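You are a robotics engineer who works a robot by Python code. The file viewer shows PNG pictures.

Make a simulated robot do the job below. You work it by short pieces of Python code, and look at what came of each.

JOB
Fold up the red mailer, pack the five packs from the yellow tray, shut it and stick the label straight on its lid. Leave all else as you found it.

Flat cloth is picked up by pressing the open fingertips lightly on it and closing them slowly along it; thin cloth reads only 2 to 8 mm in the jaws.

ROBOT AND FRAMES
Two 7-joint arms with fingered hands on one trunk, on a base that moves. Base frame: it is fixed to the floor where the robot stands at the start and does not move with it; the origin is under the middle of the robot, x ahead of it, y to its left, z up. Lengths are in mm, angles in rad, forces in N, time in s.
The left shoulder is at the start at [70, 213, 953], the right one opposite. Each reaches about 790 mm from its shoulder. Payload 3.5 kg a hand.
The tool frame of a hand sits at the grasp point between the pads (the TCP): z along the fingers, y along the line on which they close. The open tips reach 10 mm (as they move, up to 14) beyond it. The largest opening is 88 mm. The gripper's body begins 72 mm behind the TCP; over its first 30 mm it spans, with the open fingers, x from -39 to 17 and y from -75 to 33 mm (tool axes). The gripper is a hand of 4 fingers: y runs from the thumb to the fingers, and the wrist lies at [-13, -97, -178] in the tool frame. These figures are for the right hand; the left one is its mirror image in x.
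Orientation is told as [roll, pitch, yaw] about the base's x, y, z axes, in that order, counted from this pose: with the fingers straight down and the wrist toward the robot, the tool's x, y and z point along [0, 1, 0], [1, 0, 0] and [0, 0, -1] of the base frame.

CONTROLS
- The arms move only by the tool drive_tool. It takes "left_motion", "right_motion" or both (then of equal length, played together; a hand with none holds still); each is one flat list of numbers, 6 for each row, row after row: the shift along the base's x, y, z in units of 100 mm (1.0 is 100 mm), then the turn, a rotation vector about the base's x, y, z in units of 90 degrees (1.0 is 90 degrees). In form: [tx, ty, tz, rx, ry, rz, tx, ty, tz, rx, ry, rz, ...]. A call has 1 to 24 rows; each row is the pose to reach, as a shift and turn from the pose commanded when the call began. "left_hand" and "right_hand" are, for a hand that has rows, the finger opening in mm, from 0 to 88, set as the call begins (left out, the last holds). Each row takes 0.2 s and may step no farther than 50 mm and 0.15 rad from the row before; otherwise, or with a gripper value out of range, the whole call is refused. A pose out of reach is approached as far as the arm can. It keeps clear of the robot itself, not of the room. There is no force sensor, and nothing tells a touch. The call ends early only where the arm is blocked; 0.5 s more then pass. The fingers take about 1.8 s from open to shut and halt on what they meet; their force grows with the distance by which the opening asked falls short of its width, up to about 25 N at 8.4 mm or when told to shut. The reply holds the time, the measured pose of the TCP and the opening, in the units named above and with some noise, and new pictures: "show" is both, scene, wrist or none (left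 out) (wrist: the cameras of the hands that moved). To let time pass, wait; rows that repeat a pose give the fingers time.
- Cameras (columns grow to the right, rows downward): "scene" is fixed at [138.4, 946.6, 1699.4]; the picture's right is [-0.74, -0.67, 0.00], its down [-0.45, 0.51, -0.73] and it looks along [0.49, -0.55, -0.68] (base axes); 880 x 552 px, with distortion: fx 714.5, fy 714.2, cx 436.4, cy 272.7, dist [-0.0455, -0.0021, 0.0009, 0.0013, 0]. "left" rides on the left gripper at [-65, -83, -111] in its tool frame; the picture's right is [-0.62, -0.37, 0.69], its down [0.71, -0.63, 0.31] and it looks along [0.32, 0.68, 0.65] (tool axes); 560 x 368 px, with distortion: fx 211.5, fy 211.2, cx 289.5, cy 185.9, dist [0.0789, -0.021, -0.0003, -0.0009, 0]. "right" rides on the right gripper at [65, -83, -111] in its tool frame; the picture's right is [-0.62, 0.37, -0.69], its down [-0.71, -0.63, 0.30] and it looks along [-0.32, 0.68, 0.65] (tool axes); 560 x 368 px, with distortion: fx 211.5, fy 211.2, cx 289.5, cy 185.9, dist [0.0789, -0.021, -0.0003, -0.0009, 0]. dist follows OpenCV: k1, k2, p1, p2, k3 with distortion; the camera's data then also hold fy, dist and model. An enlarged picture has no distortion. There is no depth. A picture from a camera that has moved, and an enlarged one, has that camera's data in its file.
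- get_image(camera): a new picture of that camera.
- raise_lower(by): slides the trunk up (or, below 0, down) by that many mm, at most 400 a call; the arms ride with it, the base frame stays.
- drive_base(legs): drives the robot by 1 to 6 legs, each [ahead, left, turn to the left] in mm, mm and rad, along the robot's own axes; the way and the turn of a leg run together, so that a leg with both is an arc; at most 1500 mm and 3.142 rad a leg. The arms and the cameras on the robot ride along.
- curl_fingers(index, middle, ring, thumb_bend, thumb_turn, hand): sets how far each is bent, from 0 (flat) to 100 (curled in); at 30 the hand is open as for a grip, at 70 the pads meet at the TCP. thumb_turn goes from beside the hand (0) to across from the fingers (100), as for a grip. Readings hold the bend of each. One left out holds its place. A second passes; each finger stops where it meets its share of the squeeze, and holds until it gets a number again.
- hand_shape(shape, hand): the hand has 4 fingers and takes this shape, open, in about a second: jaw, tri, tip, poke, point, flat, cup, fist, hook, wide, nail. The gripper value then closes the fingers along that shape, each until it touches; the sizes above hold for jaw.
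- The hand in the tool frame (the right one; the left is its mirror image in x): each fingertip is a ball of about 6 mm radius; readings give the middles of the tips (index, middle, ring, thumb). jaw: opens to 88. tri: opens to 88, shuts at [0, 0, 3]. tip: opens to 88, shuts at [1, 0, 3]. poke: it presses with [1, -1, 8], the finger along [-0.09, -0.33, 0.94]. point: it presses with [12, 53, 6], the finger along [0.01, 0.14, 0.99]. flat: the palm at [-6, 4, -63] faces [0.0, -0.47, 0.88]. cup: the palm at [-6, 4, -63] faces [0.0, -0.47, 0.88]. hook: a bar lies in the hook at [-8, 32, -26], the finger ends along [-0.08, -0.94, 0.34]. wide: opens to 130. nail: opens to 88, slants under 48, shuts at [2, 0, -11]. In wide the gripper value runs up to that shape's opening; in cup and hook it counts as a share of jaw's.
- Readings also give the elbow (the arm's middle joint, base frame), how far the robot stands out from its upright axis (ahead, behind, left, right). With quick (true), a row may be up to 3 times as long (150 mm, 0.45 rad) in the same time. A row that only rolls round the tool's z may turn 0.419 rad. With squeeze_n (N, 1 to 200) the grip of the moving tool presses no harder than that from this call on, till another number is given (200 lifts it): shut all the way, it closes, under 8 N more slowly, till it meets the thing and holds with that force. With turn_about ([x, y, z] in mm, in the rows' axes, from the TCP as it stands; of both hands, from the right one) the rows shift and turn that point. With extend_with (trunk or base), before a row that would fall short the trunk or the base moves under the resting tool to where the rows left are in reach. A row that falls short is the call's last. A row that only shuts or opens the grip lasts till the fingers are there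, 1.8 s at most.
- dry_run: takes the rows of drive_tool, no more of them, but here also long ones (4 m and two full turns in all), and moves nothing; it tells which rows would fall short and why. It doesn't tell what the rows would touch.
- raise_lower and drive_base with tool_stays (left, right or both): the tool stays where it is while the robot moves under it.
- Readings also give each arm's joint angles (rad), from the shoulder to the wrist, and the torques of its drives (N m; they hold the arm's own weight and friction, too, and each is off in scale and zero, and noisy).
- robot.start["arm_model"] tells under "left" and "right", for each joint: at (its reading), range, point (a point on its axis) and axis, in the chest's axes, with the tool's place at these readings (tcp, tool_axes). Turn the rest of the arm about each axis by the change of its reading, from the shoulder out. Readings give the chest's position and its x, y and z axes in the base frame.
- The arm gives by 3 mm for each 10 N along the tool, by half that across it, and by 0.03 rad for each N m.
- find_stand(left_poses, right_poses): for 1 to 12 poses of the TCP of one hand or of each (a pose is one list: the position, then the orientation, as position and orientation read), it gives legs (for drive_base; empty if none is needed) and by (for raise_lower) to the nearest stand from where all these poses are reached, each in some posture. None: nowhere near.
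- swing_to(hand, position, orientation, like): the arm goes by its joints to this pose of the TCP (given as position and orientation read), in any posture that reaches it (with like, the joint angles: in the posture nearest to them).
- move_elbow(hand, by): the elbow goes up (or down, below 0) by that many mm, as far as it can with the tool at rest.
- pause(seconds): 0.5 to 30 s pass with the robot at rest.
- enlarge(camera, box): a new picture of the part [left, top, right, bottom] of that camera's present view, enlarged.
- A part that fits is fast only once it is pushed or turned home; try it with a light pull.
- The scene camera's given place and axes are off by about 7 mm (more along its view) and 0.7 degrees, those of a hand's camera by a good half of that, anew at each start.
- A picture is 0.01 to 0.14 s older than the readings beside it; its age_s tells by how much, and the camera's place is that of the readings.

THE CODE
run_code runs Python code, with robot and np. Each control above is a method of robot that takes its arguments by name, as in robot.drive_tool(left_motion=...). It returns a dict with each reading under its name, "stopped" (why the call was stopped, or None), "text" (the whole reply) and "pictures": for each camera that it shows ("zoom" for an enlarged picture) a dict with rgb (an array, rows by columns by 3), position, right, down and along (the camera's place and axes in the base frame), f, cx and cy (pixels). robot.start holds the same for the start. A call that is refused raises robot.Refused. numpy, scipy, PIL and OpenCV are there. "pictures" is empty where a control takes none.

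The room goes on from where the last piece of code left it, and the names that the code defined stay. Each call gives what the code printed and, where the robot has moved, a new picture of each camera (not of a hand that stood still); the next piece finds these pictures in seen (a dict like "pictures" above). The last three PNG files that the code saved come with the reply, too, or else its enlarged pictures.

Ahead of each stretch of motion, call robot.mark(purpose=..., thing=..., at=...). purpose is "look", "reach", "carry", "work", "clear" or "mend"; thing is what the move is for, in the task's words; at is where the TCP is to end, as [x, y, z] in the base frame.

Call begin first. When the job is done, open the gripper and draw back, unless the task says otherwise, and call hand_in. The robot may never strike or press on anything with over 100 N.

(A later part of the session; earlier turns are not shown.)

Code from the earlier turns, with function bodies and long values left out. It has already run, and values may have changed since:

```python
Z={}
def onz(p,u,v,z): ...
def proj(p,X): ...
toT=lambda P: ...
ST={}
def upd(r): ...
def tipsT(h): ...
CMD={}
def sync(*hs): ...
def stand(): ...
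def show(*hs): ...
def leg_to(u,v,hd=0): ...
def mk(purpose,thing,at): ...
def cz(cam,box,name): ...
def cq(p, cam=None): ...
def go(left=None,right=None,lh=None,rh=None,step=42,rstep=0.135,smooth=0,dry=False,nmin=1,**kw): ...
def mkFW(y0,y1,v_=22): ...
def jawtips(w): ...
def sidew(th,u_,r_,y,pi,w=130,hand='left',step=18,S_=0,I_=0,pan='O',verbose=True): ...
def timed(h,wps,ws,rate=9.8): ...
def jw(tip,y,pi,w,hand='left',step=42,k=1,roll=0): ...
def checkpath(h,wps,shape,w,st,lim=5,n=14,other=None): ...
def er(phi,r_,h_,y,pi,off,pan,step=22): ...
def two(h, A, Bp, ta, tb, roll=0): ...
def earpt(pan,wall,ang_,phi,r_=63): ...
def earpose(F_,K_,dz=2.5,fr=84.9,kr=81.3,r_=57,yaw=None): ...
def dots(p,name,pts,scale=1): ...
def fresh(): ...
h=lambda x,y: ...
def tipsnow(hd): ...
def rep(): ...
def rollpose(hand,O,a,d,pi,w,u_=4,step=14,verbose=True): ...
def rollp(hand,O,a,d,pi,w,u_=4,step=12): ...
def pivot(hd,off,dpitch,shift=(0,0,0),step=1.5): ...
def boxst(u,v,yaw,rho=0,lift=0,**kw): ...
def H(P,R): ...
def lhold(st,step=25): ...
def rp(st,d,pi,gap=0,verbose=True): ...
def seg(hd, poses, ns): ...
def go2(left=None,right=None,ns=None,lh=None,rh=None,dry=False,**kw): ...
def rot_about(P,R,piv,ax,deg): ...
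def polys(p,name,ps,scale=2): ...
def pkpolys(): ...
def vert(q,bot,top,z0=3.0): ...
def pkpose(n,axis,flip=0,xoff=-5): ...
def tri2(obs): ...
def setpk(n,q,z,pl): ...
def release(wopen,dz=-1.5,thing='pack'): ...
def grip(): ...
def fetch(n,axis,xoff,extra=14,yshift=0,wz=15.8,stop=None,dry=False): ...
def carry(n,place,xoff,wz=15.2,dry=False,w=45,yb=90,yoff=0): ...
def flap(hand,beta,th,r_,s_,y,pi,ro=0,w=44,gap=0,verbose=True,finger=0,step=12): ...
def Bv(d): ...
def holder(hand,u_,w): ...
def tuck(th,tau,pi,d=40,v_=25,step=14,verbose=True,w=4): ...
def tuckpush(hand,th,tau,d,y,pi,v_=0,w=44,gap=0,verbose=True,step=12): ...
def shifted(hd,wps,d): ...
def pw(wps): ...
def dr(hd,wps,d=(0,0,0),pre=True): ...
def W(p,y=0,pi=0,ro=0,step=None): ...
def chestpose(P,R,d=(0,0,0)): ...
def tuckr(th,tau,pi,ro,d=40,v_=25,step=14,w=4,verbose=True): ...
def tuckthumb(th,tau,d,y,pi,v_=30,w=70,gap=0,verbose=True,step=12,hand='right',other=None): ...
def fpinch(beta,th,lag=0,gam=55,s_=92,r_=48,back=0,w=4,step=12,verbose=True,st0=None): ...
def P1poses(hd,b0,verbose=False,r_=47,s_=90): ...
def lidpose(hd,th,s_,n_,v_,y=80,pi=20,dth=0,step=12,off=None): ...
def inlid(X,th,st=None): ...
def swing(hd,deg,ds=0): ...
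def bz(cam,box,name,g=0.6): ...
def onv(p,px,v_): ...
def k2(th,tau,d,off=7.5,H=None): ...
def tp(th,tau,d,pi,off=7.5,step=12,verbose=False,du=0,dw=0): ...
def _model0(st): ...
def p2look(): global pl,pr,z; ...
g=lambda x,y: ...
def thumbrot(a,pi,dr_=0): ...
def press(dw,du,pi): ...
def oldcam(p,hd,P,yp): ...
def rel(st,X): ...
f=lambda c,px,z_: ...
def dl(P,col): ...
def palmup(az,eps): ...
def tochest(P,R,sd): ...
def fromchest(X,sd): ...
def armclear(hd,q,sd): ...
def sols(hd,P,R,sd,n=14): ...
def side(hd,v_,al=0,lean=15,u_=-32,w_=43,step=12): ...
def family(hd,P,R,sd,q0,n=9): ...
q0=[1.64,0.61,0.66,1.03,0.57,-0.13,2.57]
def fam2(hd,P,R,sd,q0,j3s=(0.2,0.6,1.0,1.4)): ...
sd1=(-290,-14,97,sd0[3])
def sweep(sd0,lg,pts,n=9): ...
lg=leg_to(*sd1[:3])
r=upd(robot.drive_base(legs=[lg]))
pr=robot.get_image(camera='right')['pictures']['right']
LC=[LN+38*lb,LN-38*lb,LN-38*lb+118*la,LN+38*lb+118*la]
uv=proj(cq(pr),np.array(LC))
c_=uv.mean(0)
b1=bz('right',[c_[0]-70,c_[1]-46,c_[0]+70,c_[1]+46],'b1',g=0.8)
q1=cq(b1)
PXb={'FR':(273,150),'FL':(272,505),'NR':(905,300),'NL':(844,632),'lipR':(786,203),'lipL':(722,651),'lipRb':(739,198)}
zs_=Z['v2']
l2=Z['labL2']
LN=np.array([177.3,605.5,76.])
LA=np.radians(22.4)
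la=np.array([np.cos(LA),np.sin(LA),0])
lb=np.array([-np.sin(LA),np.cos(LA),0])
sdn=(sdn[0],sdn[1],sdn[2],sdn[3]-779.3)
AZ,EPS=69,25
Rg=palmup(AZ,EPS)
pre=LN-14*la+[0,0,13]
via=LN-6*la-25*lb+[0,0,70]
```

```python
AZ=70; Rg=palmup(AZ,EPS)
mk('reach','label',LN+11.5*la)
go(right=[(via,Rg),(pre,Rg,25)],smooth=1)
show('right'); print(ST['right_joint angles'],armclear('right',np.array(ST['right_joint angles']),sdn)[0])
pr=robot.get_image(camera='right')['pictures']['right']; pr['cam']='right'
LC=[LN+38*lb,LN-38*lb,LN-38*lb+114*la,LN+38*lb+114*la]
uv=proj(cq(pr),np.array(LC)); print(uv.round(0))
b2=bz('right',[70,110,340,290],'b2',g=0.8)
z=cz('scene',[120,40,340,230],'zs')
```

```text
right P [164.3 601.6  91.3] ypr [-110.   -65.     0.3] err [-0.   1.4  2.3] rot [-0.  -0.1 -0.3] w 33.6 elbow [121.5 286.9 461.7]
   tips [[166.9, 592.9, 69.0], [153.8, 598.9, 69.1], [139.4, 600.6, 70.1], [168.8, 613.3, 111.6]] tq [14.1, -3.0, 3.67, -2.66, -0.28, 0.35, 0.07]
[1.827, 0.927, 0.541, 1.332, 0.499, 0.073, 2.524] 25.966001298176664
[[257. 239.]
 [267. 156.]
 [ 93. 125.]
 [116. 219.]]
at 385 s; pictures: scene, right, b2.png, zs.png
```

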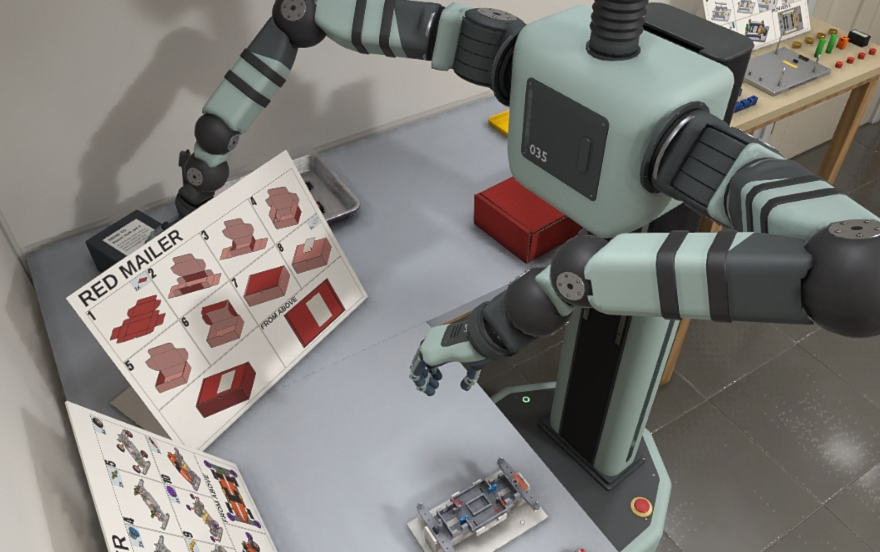

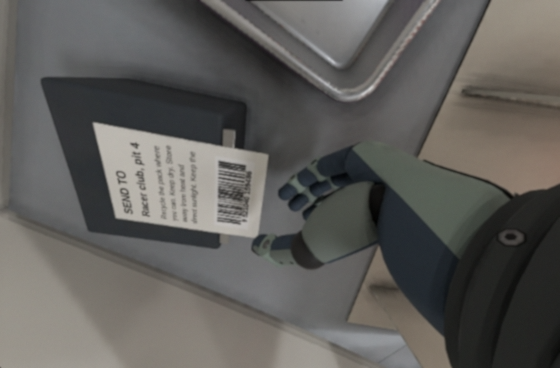

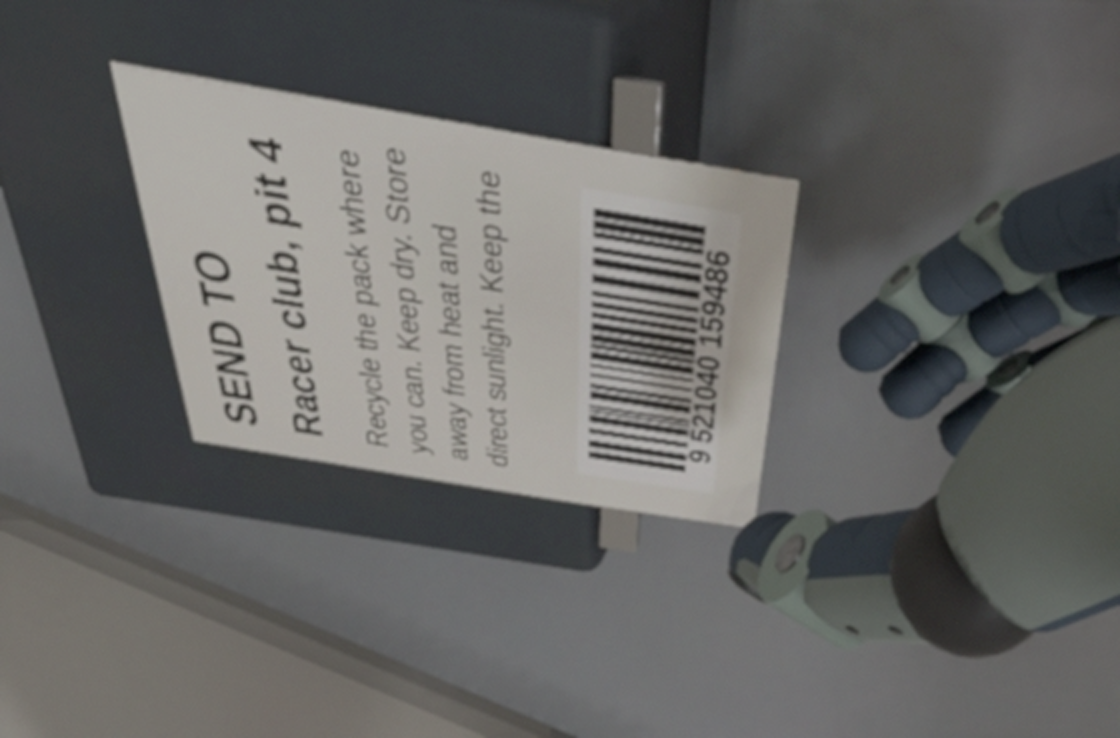

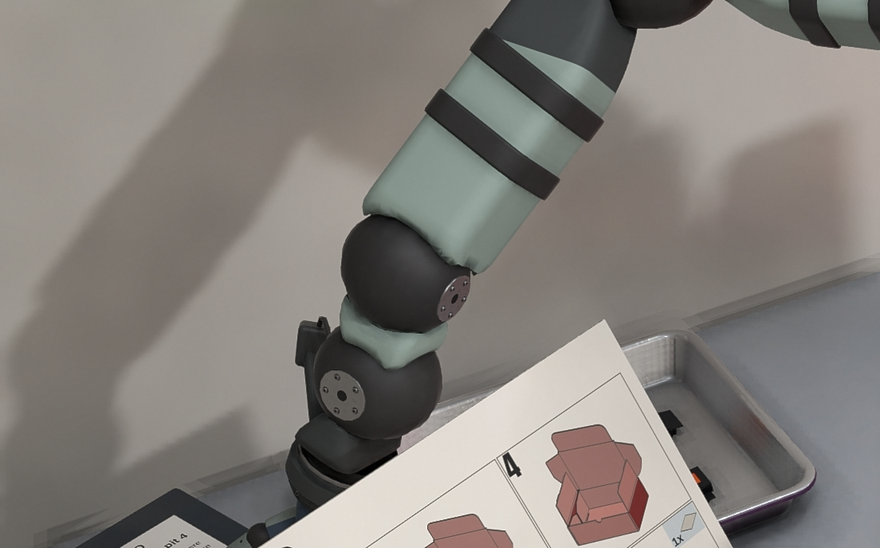

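```python
import inspect
show('right')
p=bz('right',[0,0,560,368],'c1')
s=bz('scene',[0,0,880,552],'c2',g=0.9)
print(p['rgb'].shape, s['rgb'].shape)
print(Rg, ST['right_fingertips'])
print(jawtips(34), jawtips(0))
```

```text
right P [164.3 601.6  91.3] ypr [-110.   -65.     0.3] err [-0.   1.4  2.3] rot [-0.  -0.1 -0.3] w 33.6 elbow [121.5 286.9 461.7]
   tips [[166.9, 592.9, 69.0], [153.8, 598.9, 69.1], [139.4, 600.6, 70.1], [168.8, 613.3, 111.6]] tq [14.1, -3.0, 3.67, -2.66, -0.28, 0.35, 0.07]
(369, 560, 3) (548, 880, 3)
[[ 0.9 -0.1  0.3]
 [-0.3 -0.4  0.9]
 [ 0.  -0.9 -0.4]] [[5.4, 23.3, 2.9], [-9.0, 22.7, 3.8], [-23.1, 23.2, 0.2], [0.2, -23.7, 2.8]]
[[ -5.   23.    4.2]
 [  8.7  23.    4.7]
 [ 23.   23.    1. ]
 [  0.  -23.    4.7]] [[-5.   6.   2.5]
 [ 8.7  6.   3. ]
 [23.   6.  -0.7]
 [ 0.  -6.   3. ]]
at 385 s; pictures: c1.png, c2.png
```

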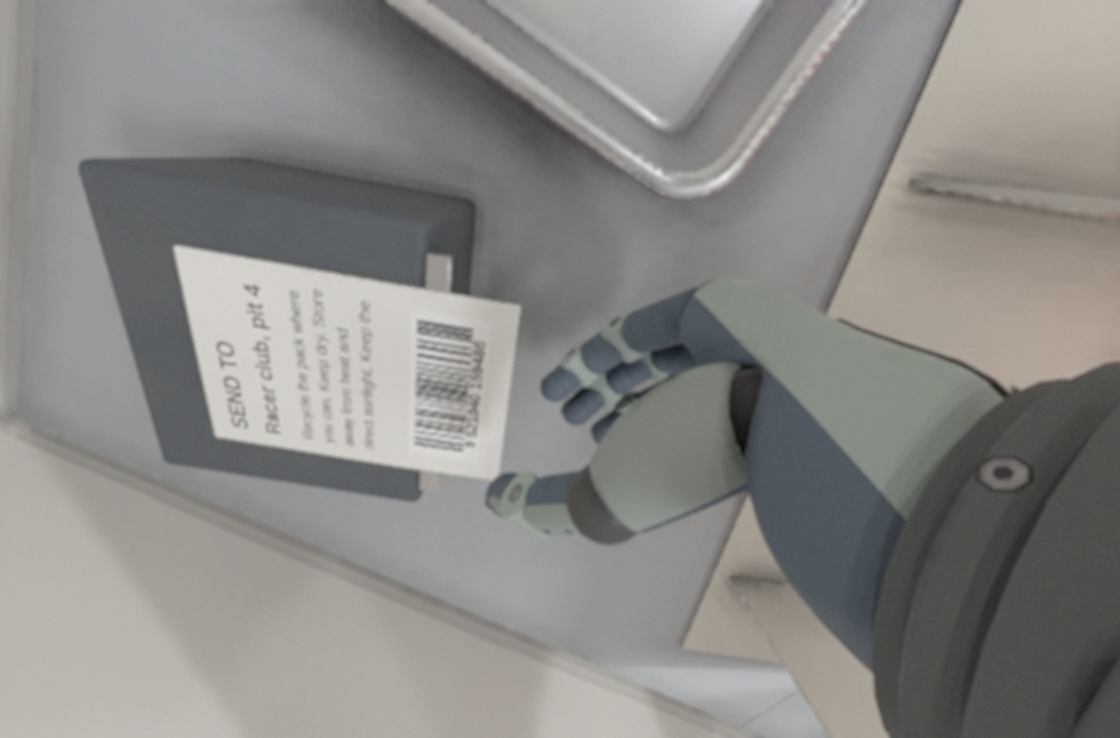

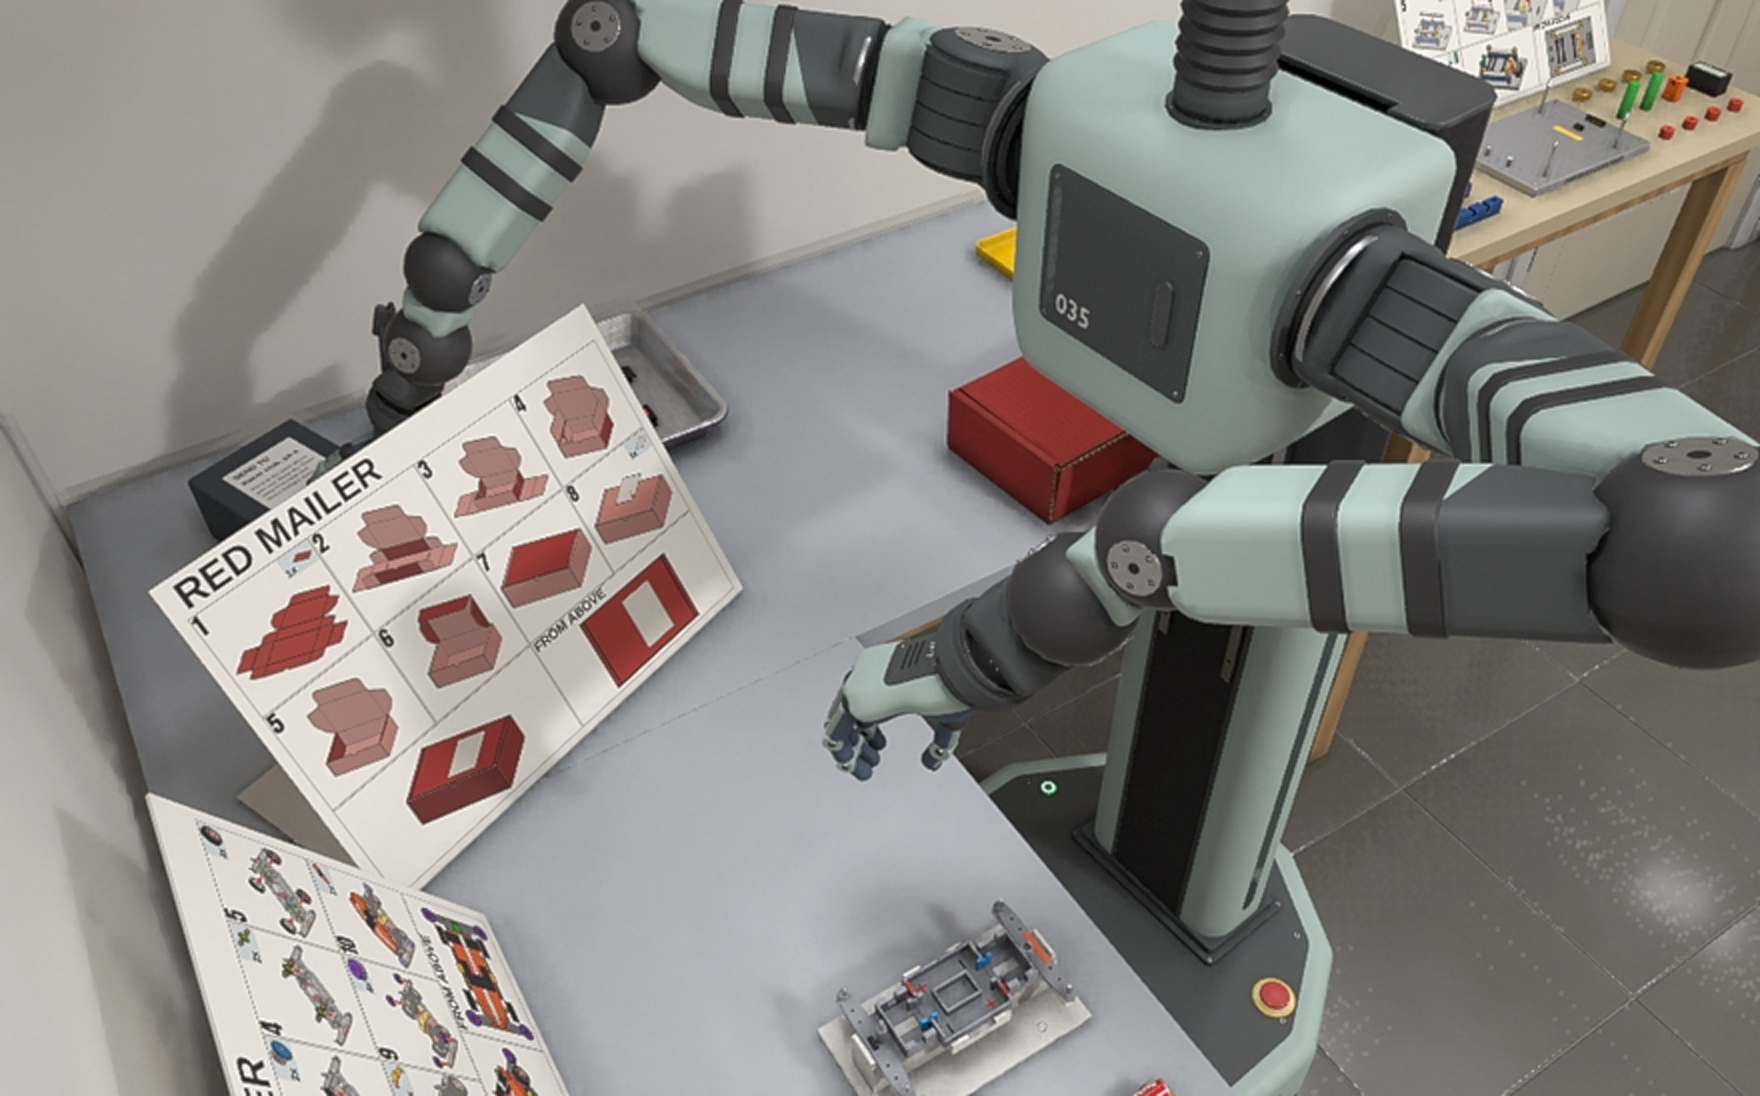

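```python
print(PXb)
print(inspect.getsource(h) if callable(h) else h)
b2p=Z['b2']; b1p=Z['b1']
PX2={'NR':(800,181),'NL':(752,527),'FR':(111,61),'FL':(194,441)}
for k,v in PX2.items():
    q=cq(b2p); print(k,onz(q,v[0]/2-0.25,v[1]/2-0.25,76))
for k in PXb:
    if k in PX2:
        try: print(k,tri2([(b1p,PXb[k] if max(PXb[k])<560 else (PXb[k][0]/2-.25,PXb[k][1]/2-.25)),(b2p,(PX2[k][0]/2-.25,PX2[k][1]/2-.25))]))
        except Exception as e: print(e)
print(cq(b1p)['position'],cq(b2p)['position'])
```

```text
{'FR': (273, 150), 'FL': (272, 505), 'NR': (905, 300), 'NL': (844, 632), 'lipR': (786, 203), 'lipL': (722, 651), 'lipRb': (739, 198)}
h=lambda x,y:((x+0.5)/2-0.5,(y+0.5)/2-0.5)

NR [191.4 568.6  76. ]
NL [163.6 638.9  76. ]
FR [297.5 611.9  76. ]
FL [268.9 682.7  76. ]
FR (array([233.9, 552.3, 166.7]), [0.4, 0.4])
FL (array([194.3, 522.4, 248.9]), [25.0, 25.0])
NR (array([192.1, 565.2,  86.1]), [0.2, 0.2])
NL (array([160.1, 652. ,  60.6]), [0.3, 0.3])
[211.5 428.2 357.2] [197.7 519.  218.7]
at 385 s; pictures: none, as the robot has not moved
```

```python
for z in (70,73,76,79,82):
    A={k:onz(cq(b1p),*h(*PXb[k]),z) for k in PX2}; Bq={k:onz(cq(b2p),*h(*PX2[k]),z) for k in PX2}
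    f=lambda D:[round(float(np.linalg.norm(D[a]-D[b])),1) for a,b in(('NR','NL'),('FR','FL'),('NR','FR'),('NL','FL'))]
    print(z,f(A),f(Bq),'centre',np.mean(list(A.values()),0).round(1),np.mean(list(Bq.values()),0).round(1))
s=bz('scene',[85,190,205,270],'c3',g=0.9)
q=cq(s)
for z in (70,76,82):
    Bq={k:onz(cq(b2p),*h(*PX2[k]),z) for k in PX2}
    print(z,{k:((proj(q,v)[0]+0.5)*2-0.5).round(0).tolist() for k,v in Bq.items()})
```

```text
70 [77.6, 77.6, 116.5, 116.7] [78.8, 79.6, 119.4, 118.8] centre [230.4 631.5  70. ] [231.7 630.   70. ]
73 [76.8, 76.8, 115.3, 115.5] [77.2, 78.0, 117.0, 116.4] centre [230.2 629.4  73. ] [231.  627.8  73. ]
76 [75.9, 76.0, 114.1, 114.3] [75.6, 76.4, 114.6, 114.0] centre [230.  627.3  76. ] [230.4 625.5  76. ]
79 [75.1, 75.2, 112.8, 113.1] [74.0, 74.8, 112.2, 111.6] centre [229.8 625.1  79. ] [229.7 623.3  79. ]
82 [74.3, 74.4, 111.6, 111.9] [72.4, 73.2, 109.8, 109.3] centre [229.6 623.   82. ] [229.  621.1  82. ]
70 {'NR': [1315.0, 761.0], 'NL': [828.0, 1081.0], 'FR': [769.0, 439.0], 'FL': [279.0, 739.0]}
76 {'NR': [1318.0, 721.0], 'NL': [850.0, 1027.0], 'FR': [792.0, 412.0], 'FL': [322.0, 700.0]}
82 {'NR': [1321.0, 681.0], 'NL': [872.0, 973.0], 'FR': [815.0, 385.0], 'FL': [364.0, 661.0]}
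at 385 s; pictures: c3.png
```

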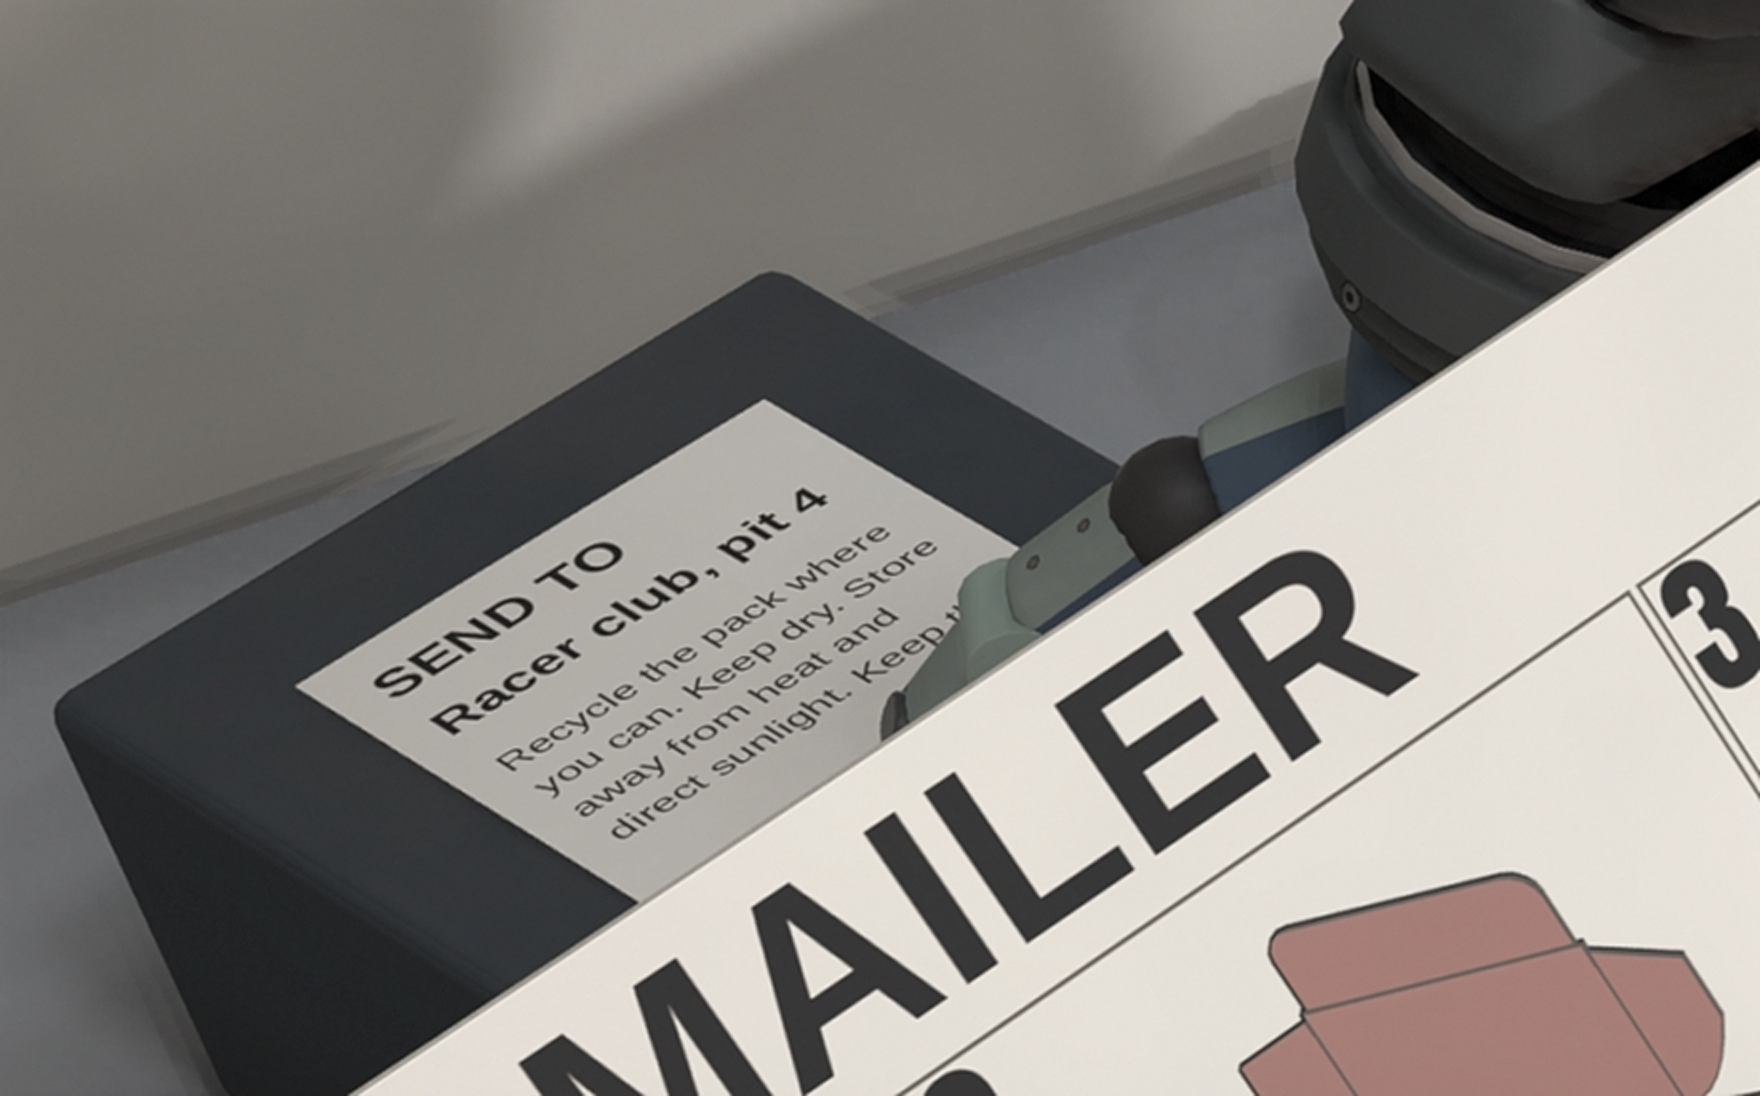

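```python
LN=np.array([177.4,604.3,76.])
Pp=LN+11.0*la+[0,0,1.3]
err=np.array([0,1.0,1.5])
mk('reach','label',Pp)
Pm=LN-3*la+[0,0,4]
go2(right=[(Pm-err,Rg),(Pp-err,Rg)],ns=[2,3])
show('right')
p=bz('right',[140,90,420,274],'c1')
q=cq(p)
t=tipsT('right'); print('t,l,w',[[round(float((x-LN)@la),1),round(float((x-LN)@lb),1),round(float(x[2]),1)] for x in t])
print({k:((proj(q,onz(cq(b2p),*h(*PX2[k]),76))[0]+0.5)*2-0.5).round(0).tolist() for k in PX2})
```

```text
right P [186.2 606.1  76.4] ypr [-110.   -65.     0.3] err [-1.4 -1.4  0.6] rot [-0.  -0.1 -0.3] w 33.6 elbow [118.5 291.7 447.1]
   tips [[188.8, 597.5, 54.1], [175.6, 603.5, 54.2], [161.2, 605.1, 55.2], [190.7, 617.8, 96.7]] tq [14.32, -2.6, 3.21, -3.01, -0.34, 0.44, 0.09]
t,l,w [[7.9, -10.6, 54.1], [-1.9, -0.1, 54.2], [-14.7, 6.9, 55.2], [17.4, 7.5, 96.7]]
{'NR': [656.0, 327.0], 'NL': [578.0, 672.0], 'FR': [-66.0, 203.0], 'FL': [1.0, 584.0]}
at 386 s; pictures: scene, right, c1.png
```

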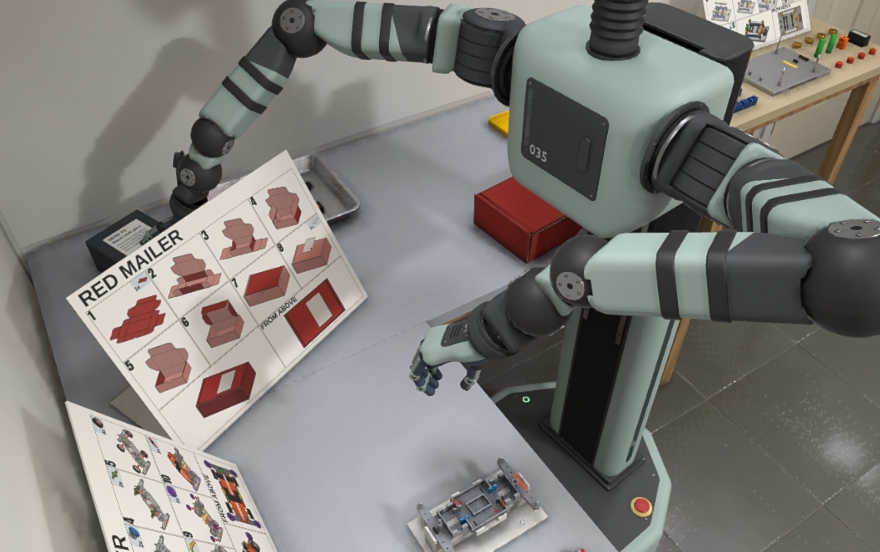

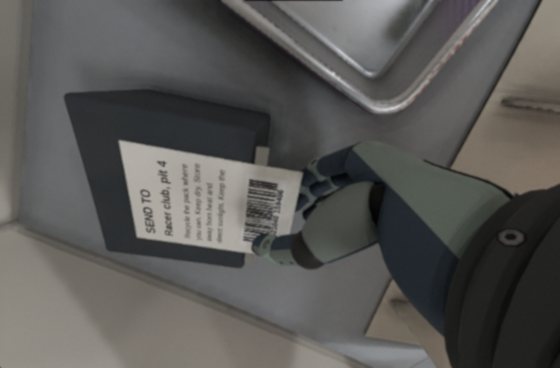

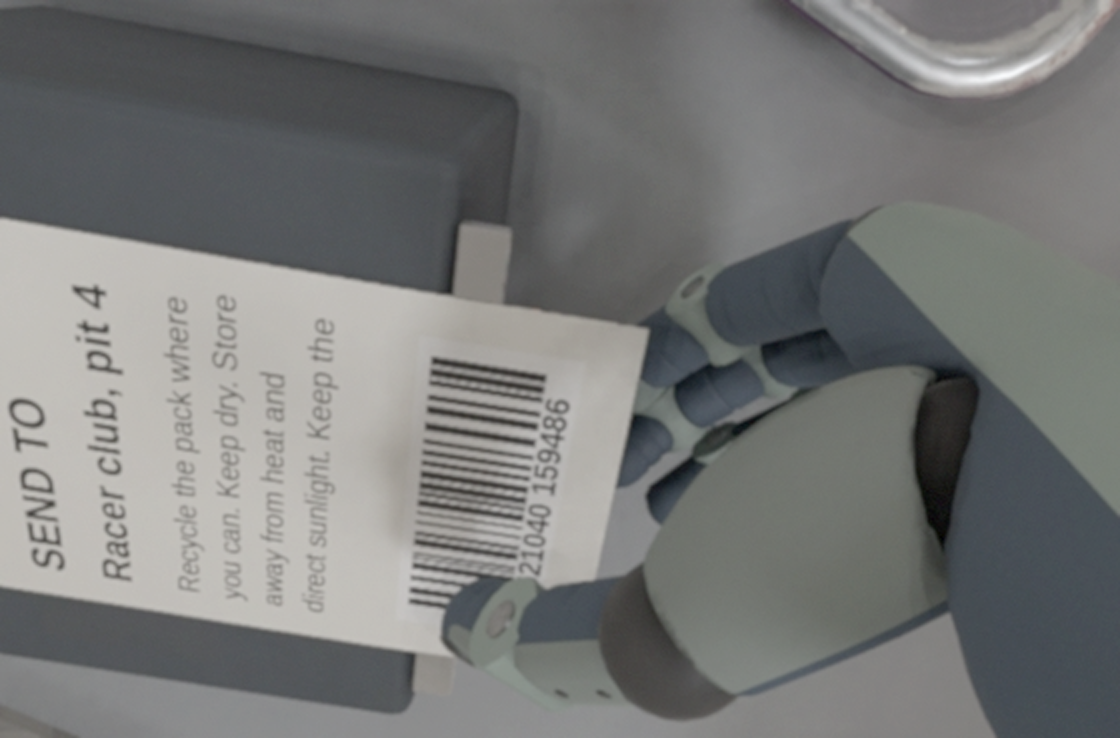

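```python
Pc=CMD['right'][0]+3.2*la+[0,0,0.8]
mk('reach','label',Pp)
go2(right=[(Pc,Rg),(Pc,Rg)],ns=[1,5],rh=0,squeeze_n=10)
show('right')
p=bz('right',[90,90,370,274],'c1')
q=cq(p)
t=tipsT('right'); print('t,l,w',[[round(float((x-LN)@la),1),round(float((x-LN)@lb),1),round(float(x[2]),1)] for x in t])
print({k:((proj(q,onz(cq(b2p),*h(*PX2[k]),76))[0]+0.5)*2-0.5).round(0).tolist() for k in PX2})
```

```text
right P [191.7 607.9  78.1] ypr [-109.9  -65.     0.4] err [ 1.2 -0.8  1.5] rot [-0.1 -0.2 -0.2] w 0.0 elbow [117.7 290.7 447.3]
   tips [[197.0, 608.1, 72.4], [184.0, 612.9, 73.3], [169.5, 614.5, 74.6], [193.2, 613.3, 82.7]] tq [14.0, -2.8, 3.33, -3.4, -0.4, 0.3, 0.09]
t,l,w [[19.6, -3.9, 72.4], [9.4, 5.5, 73.3], [-3.4, 12.4, 74.6], [18.0, 2.3, 82.7]]
{'NR': [866.0, 337.0], 'NL': [784.0, 680.0], 'FR': [146.0, 214.0], 'FL': [209.0, 593.0]}
at 388 s; pictures: scene, right, c1.png
```

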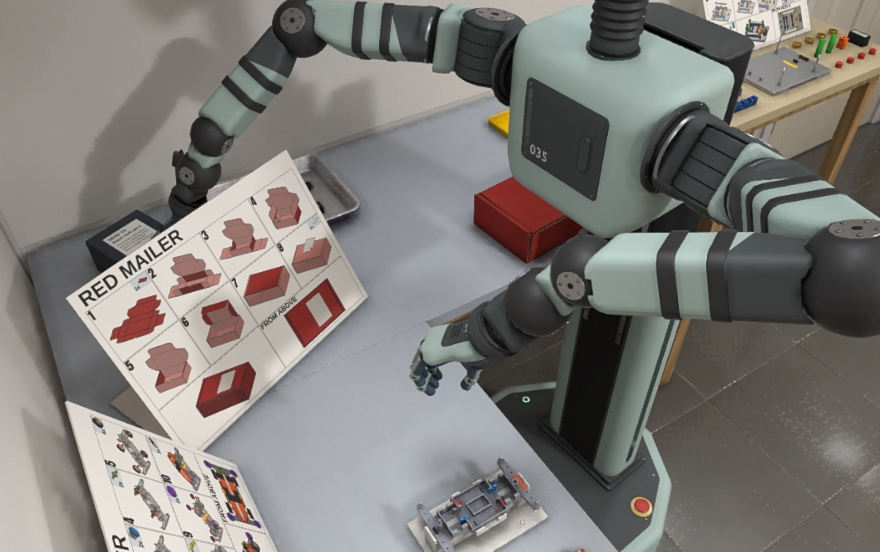

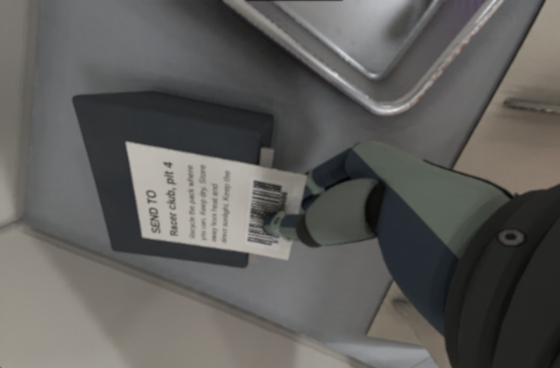

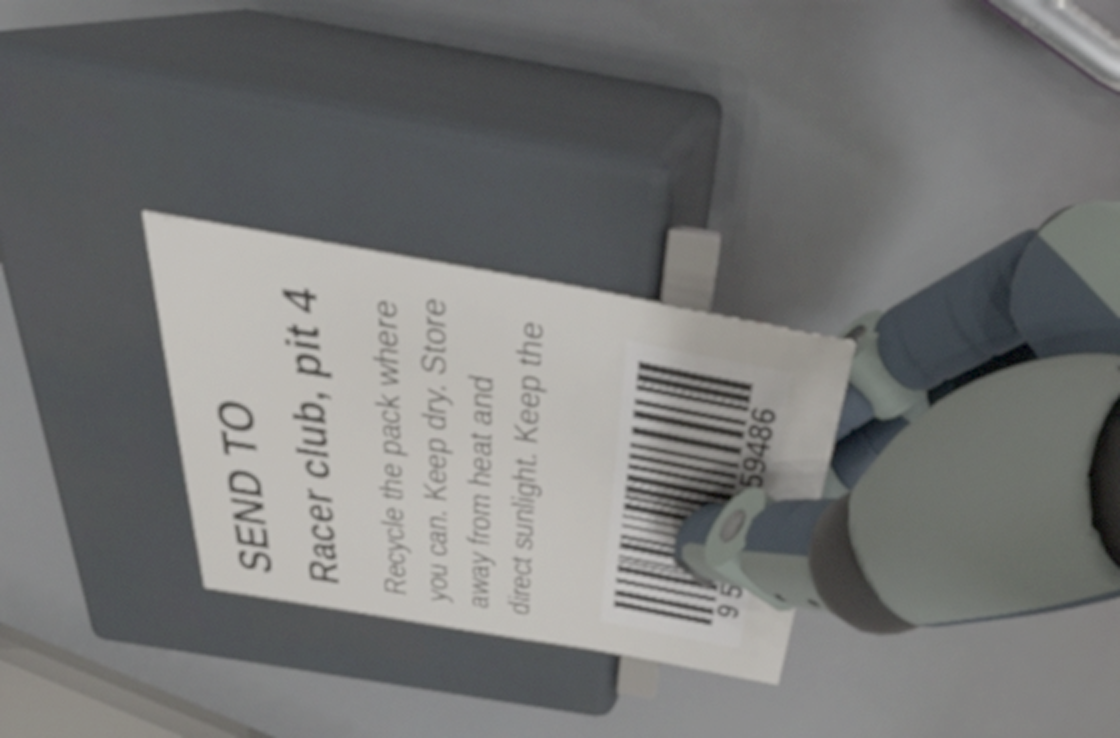

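```python
sdn=stand(); print(sdn, ST['right_joint angles'] if 'right_joint angles' in ST else [k for k in ST])
q0=ST['right_joint angles']
P0=CMD['right'][0].copy()
for d in [(-4,2),(-8,12),(-12,30),(-14,55),(-14,90)]:
    P=P0+d[0]*la+[0,0,d[1]]
    print(d,P.round(0),[(round(o[0][2],2),round(o[1],2),round(o[2])) for o in fam2('right',P,Rg,sdn,q0,j3s=(0.3,0.55,0.8))])
print(dr('right',[(P0+d[0]*la+[0,0,d[1]],Rg) for d in [(-4,2),(-8,12),(-12,30),(-14,55),(-14,90)]]))
```

```text
[-283.3  -16.6   96.3 1216.2] [1.745, 0.916, 0.541, 1.192, 0.431, -0.01, 2.487]
(-4, 2) [187. 607.  79.] []
(-8, 12) [183. 606.  89.] []
(-12, 30) [179. 604. 107.] []
(-14, 55) [178. 603. 132.] []
(-14, 90) [178. 603. 167.] []
every row is in reach
at 388 s; pictures: scene
```

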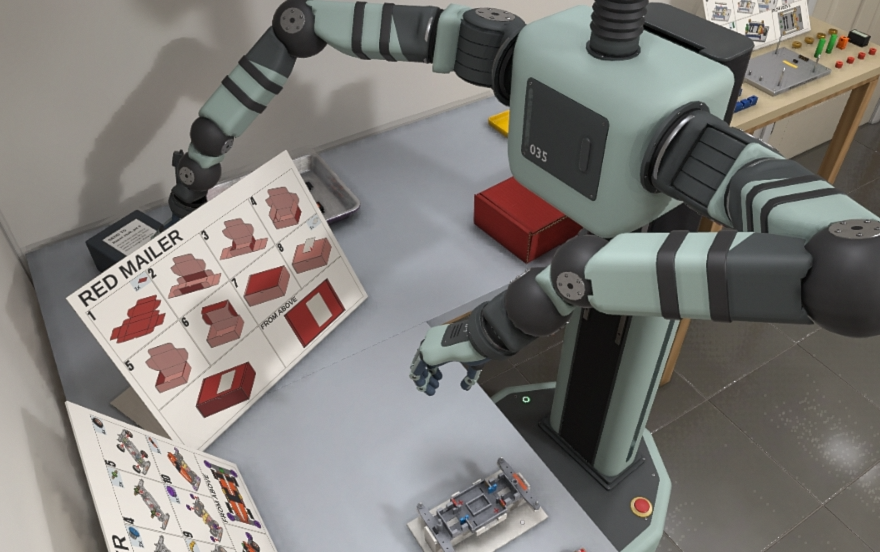

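```python
def standw():
    s=stand(); s[3]=toT(ST['chest position'])[2]; return s
sdn=standw(); print(sdn)
for d in [(0,0),(-4,2),(-8,12),(-12,30),(-14,55),(-14,90)]:
    P=P0+d[0]*la+[0,0,d[1]]
    print(d,P.round(0),[(round(o[0][2],2),round(o[1],2),round(o[2])) for o in fam2('right',P,Rg,sdn,q0,j3s=(0.3,0.55,0.8))])
```

```text
[-283.3  -16.6   96.3  436.9]
(0, 0) [191. 609.  77.] [(np.float64(0.3), np.float64(0.34), 35), (np.float64(0.55), np.float64(0.5), 37), (np.float64(0.8), np.float64(0.65), 37)]
(-4, 2) [187. 607.  79.] [(np.float64(0.3), np.float64(0.33), 34), (np.float64(0.55), np.float64(0.5), 35), (np.float64(0.8), np.float64(0.64), 35)]
(-8, 12) [183. 606.  89.] [(np.float64(0.3), np.float64(0.34), 37), (np.float64(0.55), np.float64(0.5), 37), (np.float64(0.8), np.float64(0.64), 36)]
(-12, 30) [179. 604. 107.] [(np.float64(0.3), np.float64(0.36), 40), (np.float64(0.55), np.float64(0.51), 40), (np.float64(0.8), np.float64(0.64), 40)]
(-14, 55) [178. 603. 132.] [(np.float64(0.3), np.float64(0.38), 48), (np.float64(0.55), np.float64(0.53), 48), (np.float64(0.8), np.float64(0.64), 48)]
(-14, 90) [178. 603. 167.] [(np.float64(0.3), np.float64(0.41), 64), (np.float64(0.55), np.float64(0.55), 64), (np.float64(0.8), np.float64(0.65), 64)]
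at 388 s; pictures: none, as the robot has not moved
```

```python
wp=[(P0+d[0]*la+[0,0,d[1]],Rg) for d in [(-4,2),(-8,12),(-12,30),(-14,55),(-14,90)]]
mk('carry','label',wp[-1][0])
go2(right=wp,ns=[2,2,2,2,2])
show('right')
p=bz('right',[60,60,400,290],'c1')
s=bz('scene',[70,140,270,290],'c2',g=0.9)
```

```text
right P [179.1 603.  169.4] ypr [-109.9  -64.9    0.4] err [ 1.5 -0.4  2.8] rot [-0.2 -0.1 -0.2] w 0.0 elbow [134.5 260.6 501.5]
   tips [[184.9, 601.5, 163.7], [169.9, 608.8, 165.7], [157.7, 611.6, 172.4], [181.5, 605.5, 171.7]] tq [12.59, -6.68, 4.61, -3.17, -0.48, 0.4, 0.1]
at 390 s; pictures: scene, right, c1.png, c2.png
```

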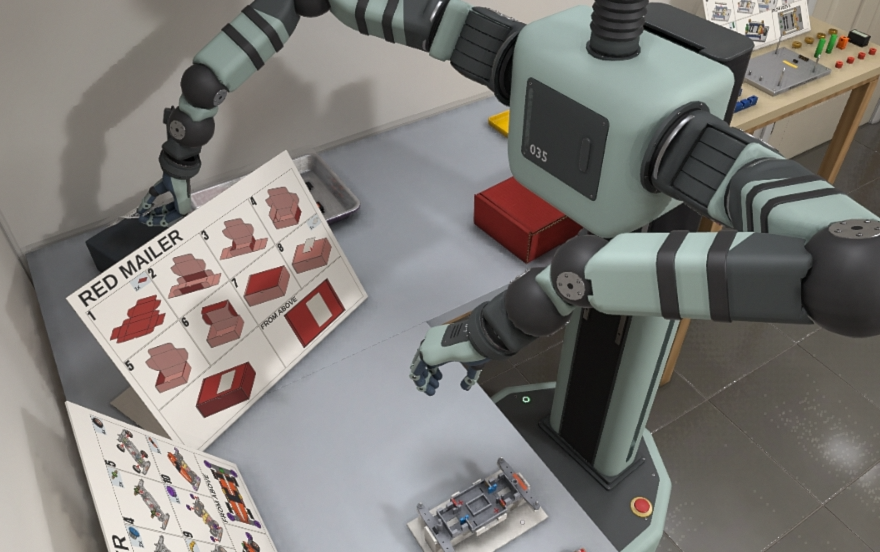

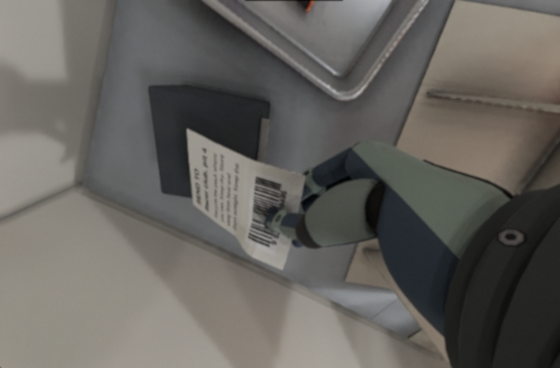

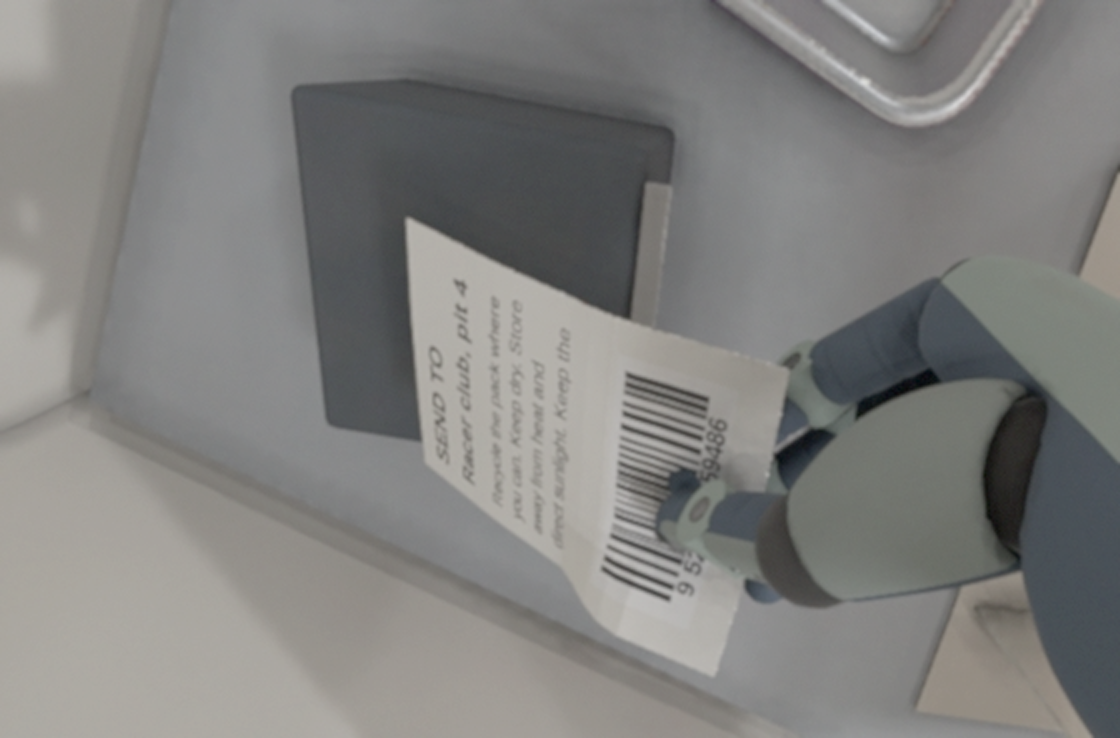

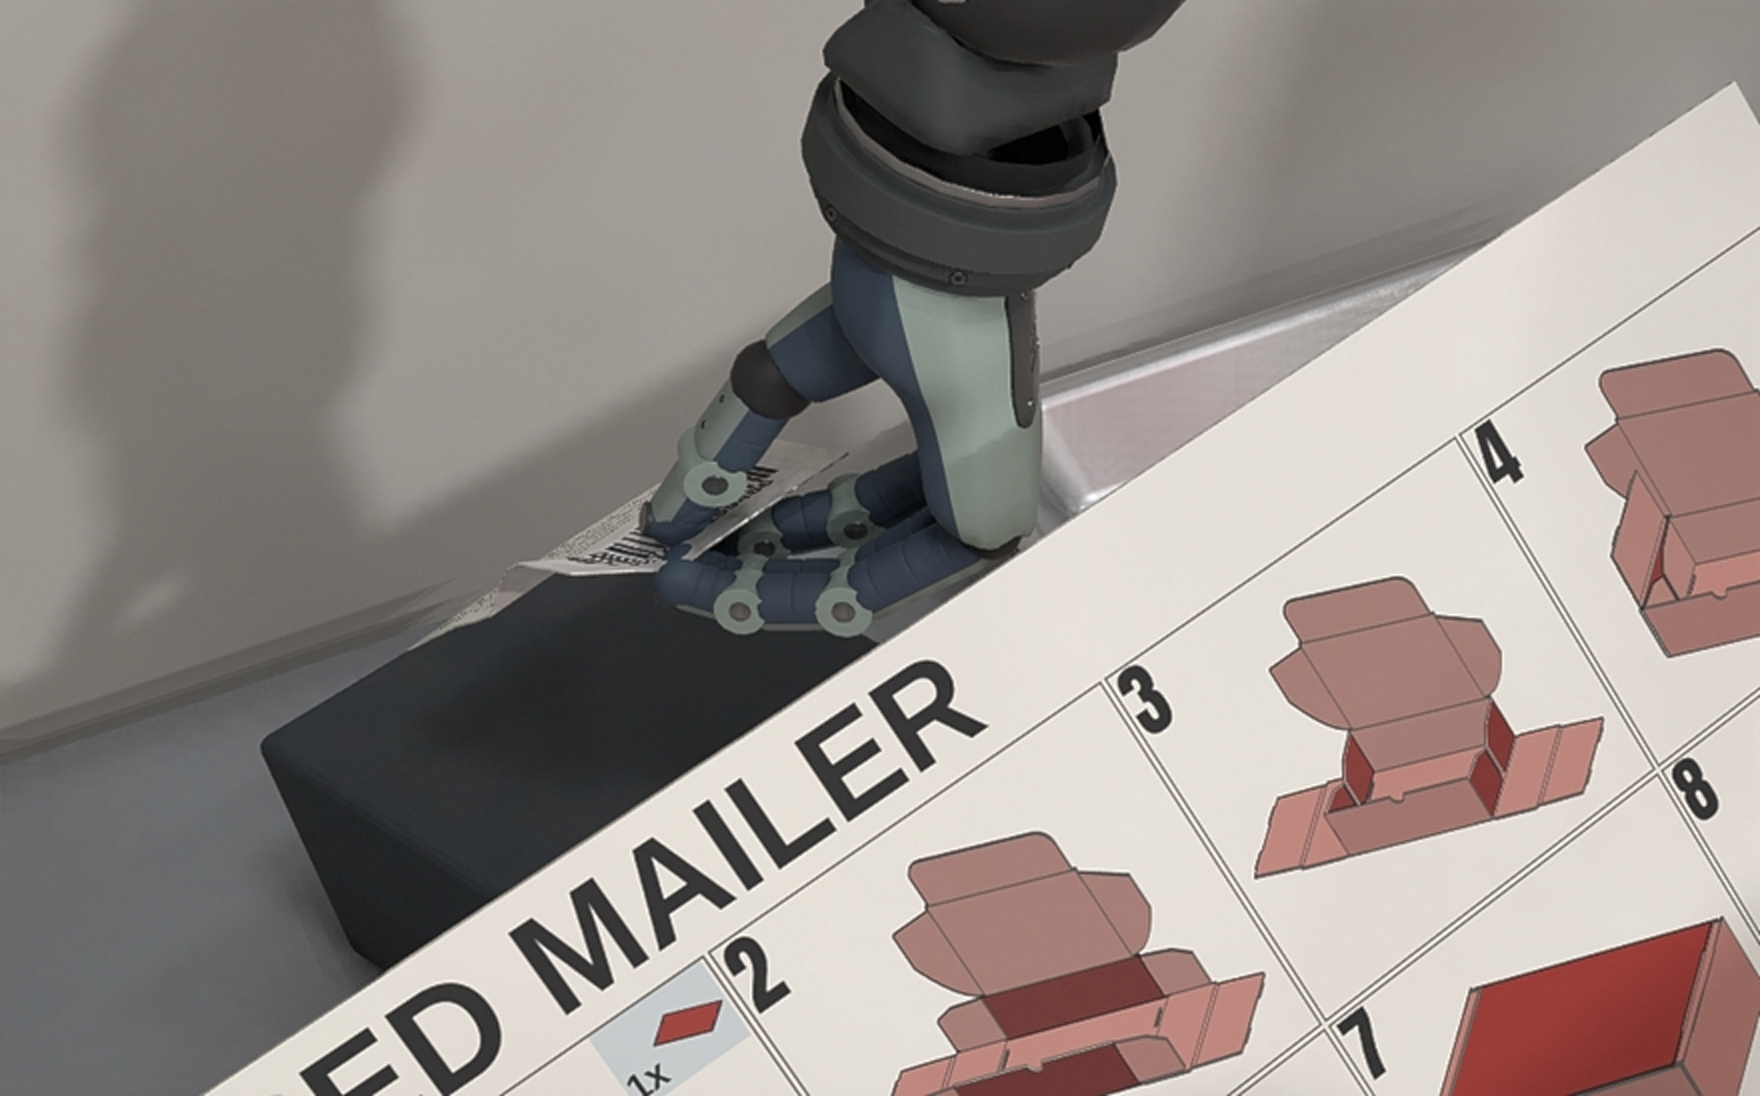

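```python
d1=bz('right',[170,115,350,280],'d1')
d2=bz('scene',[105,180,195,236],'d2',g=0.7)
print(d1['rgb'].shape,d2['rgb'].shape, ST['right_fingertips'], {k:v for k,v in ST.items() if 'bend' in k or 'finger' in k})
```

```text
(369, 560, 3) (548, 880, 3) [[6.0, 4.9, 3.0], [-10.6, 2.4, 3.6], [-23.0, -3.1, -0.7], [1.4, -3.4, 1.9]] {'left_bend': [59.0, 59.0, 59.0, 58.0, 100.0], 'left_fingertips': [[-5.1, 18.3, 3.8], [8.3, 18.1, 2.8], [22.6, 18.1, 0.5], [-0.4, -18.6, 2.4]], 'right_bend': [70.0, 71.0, 72.0, 70.0, 100.0], 'right_fingertips': [[6.0, 4.9, 3.0], [-10.6, 2.4, 3.6], [-23.0, -3.1, -0.7], [1.4, -3.4, 1.9]], 'right fingertips at the last pose, as now bent (base frame)': [[703.0, 53.0, 940.0], [711.0, 42.0, 938.0], [719.0, 30.0, 939.0], [635.0, 2.0, 905.0]]}
at 390 s; pictures: d1.png, d2.png
```

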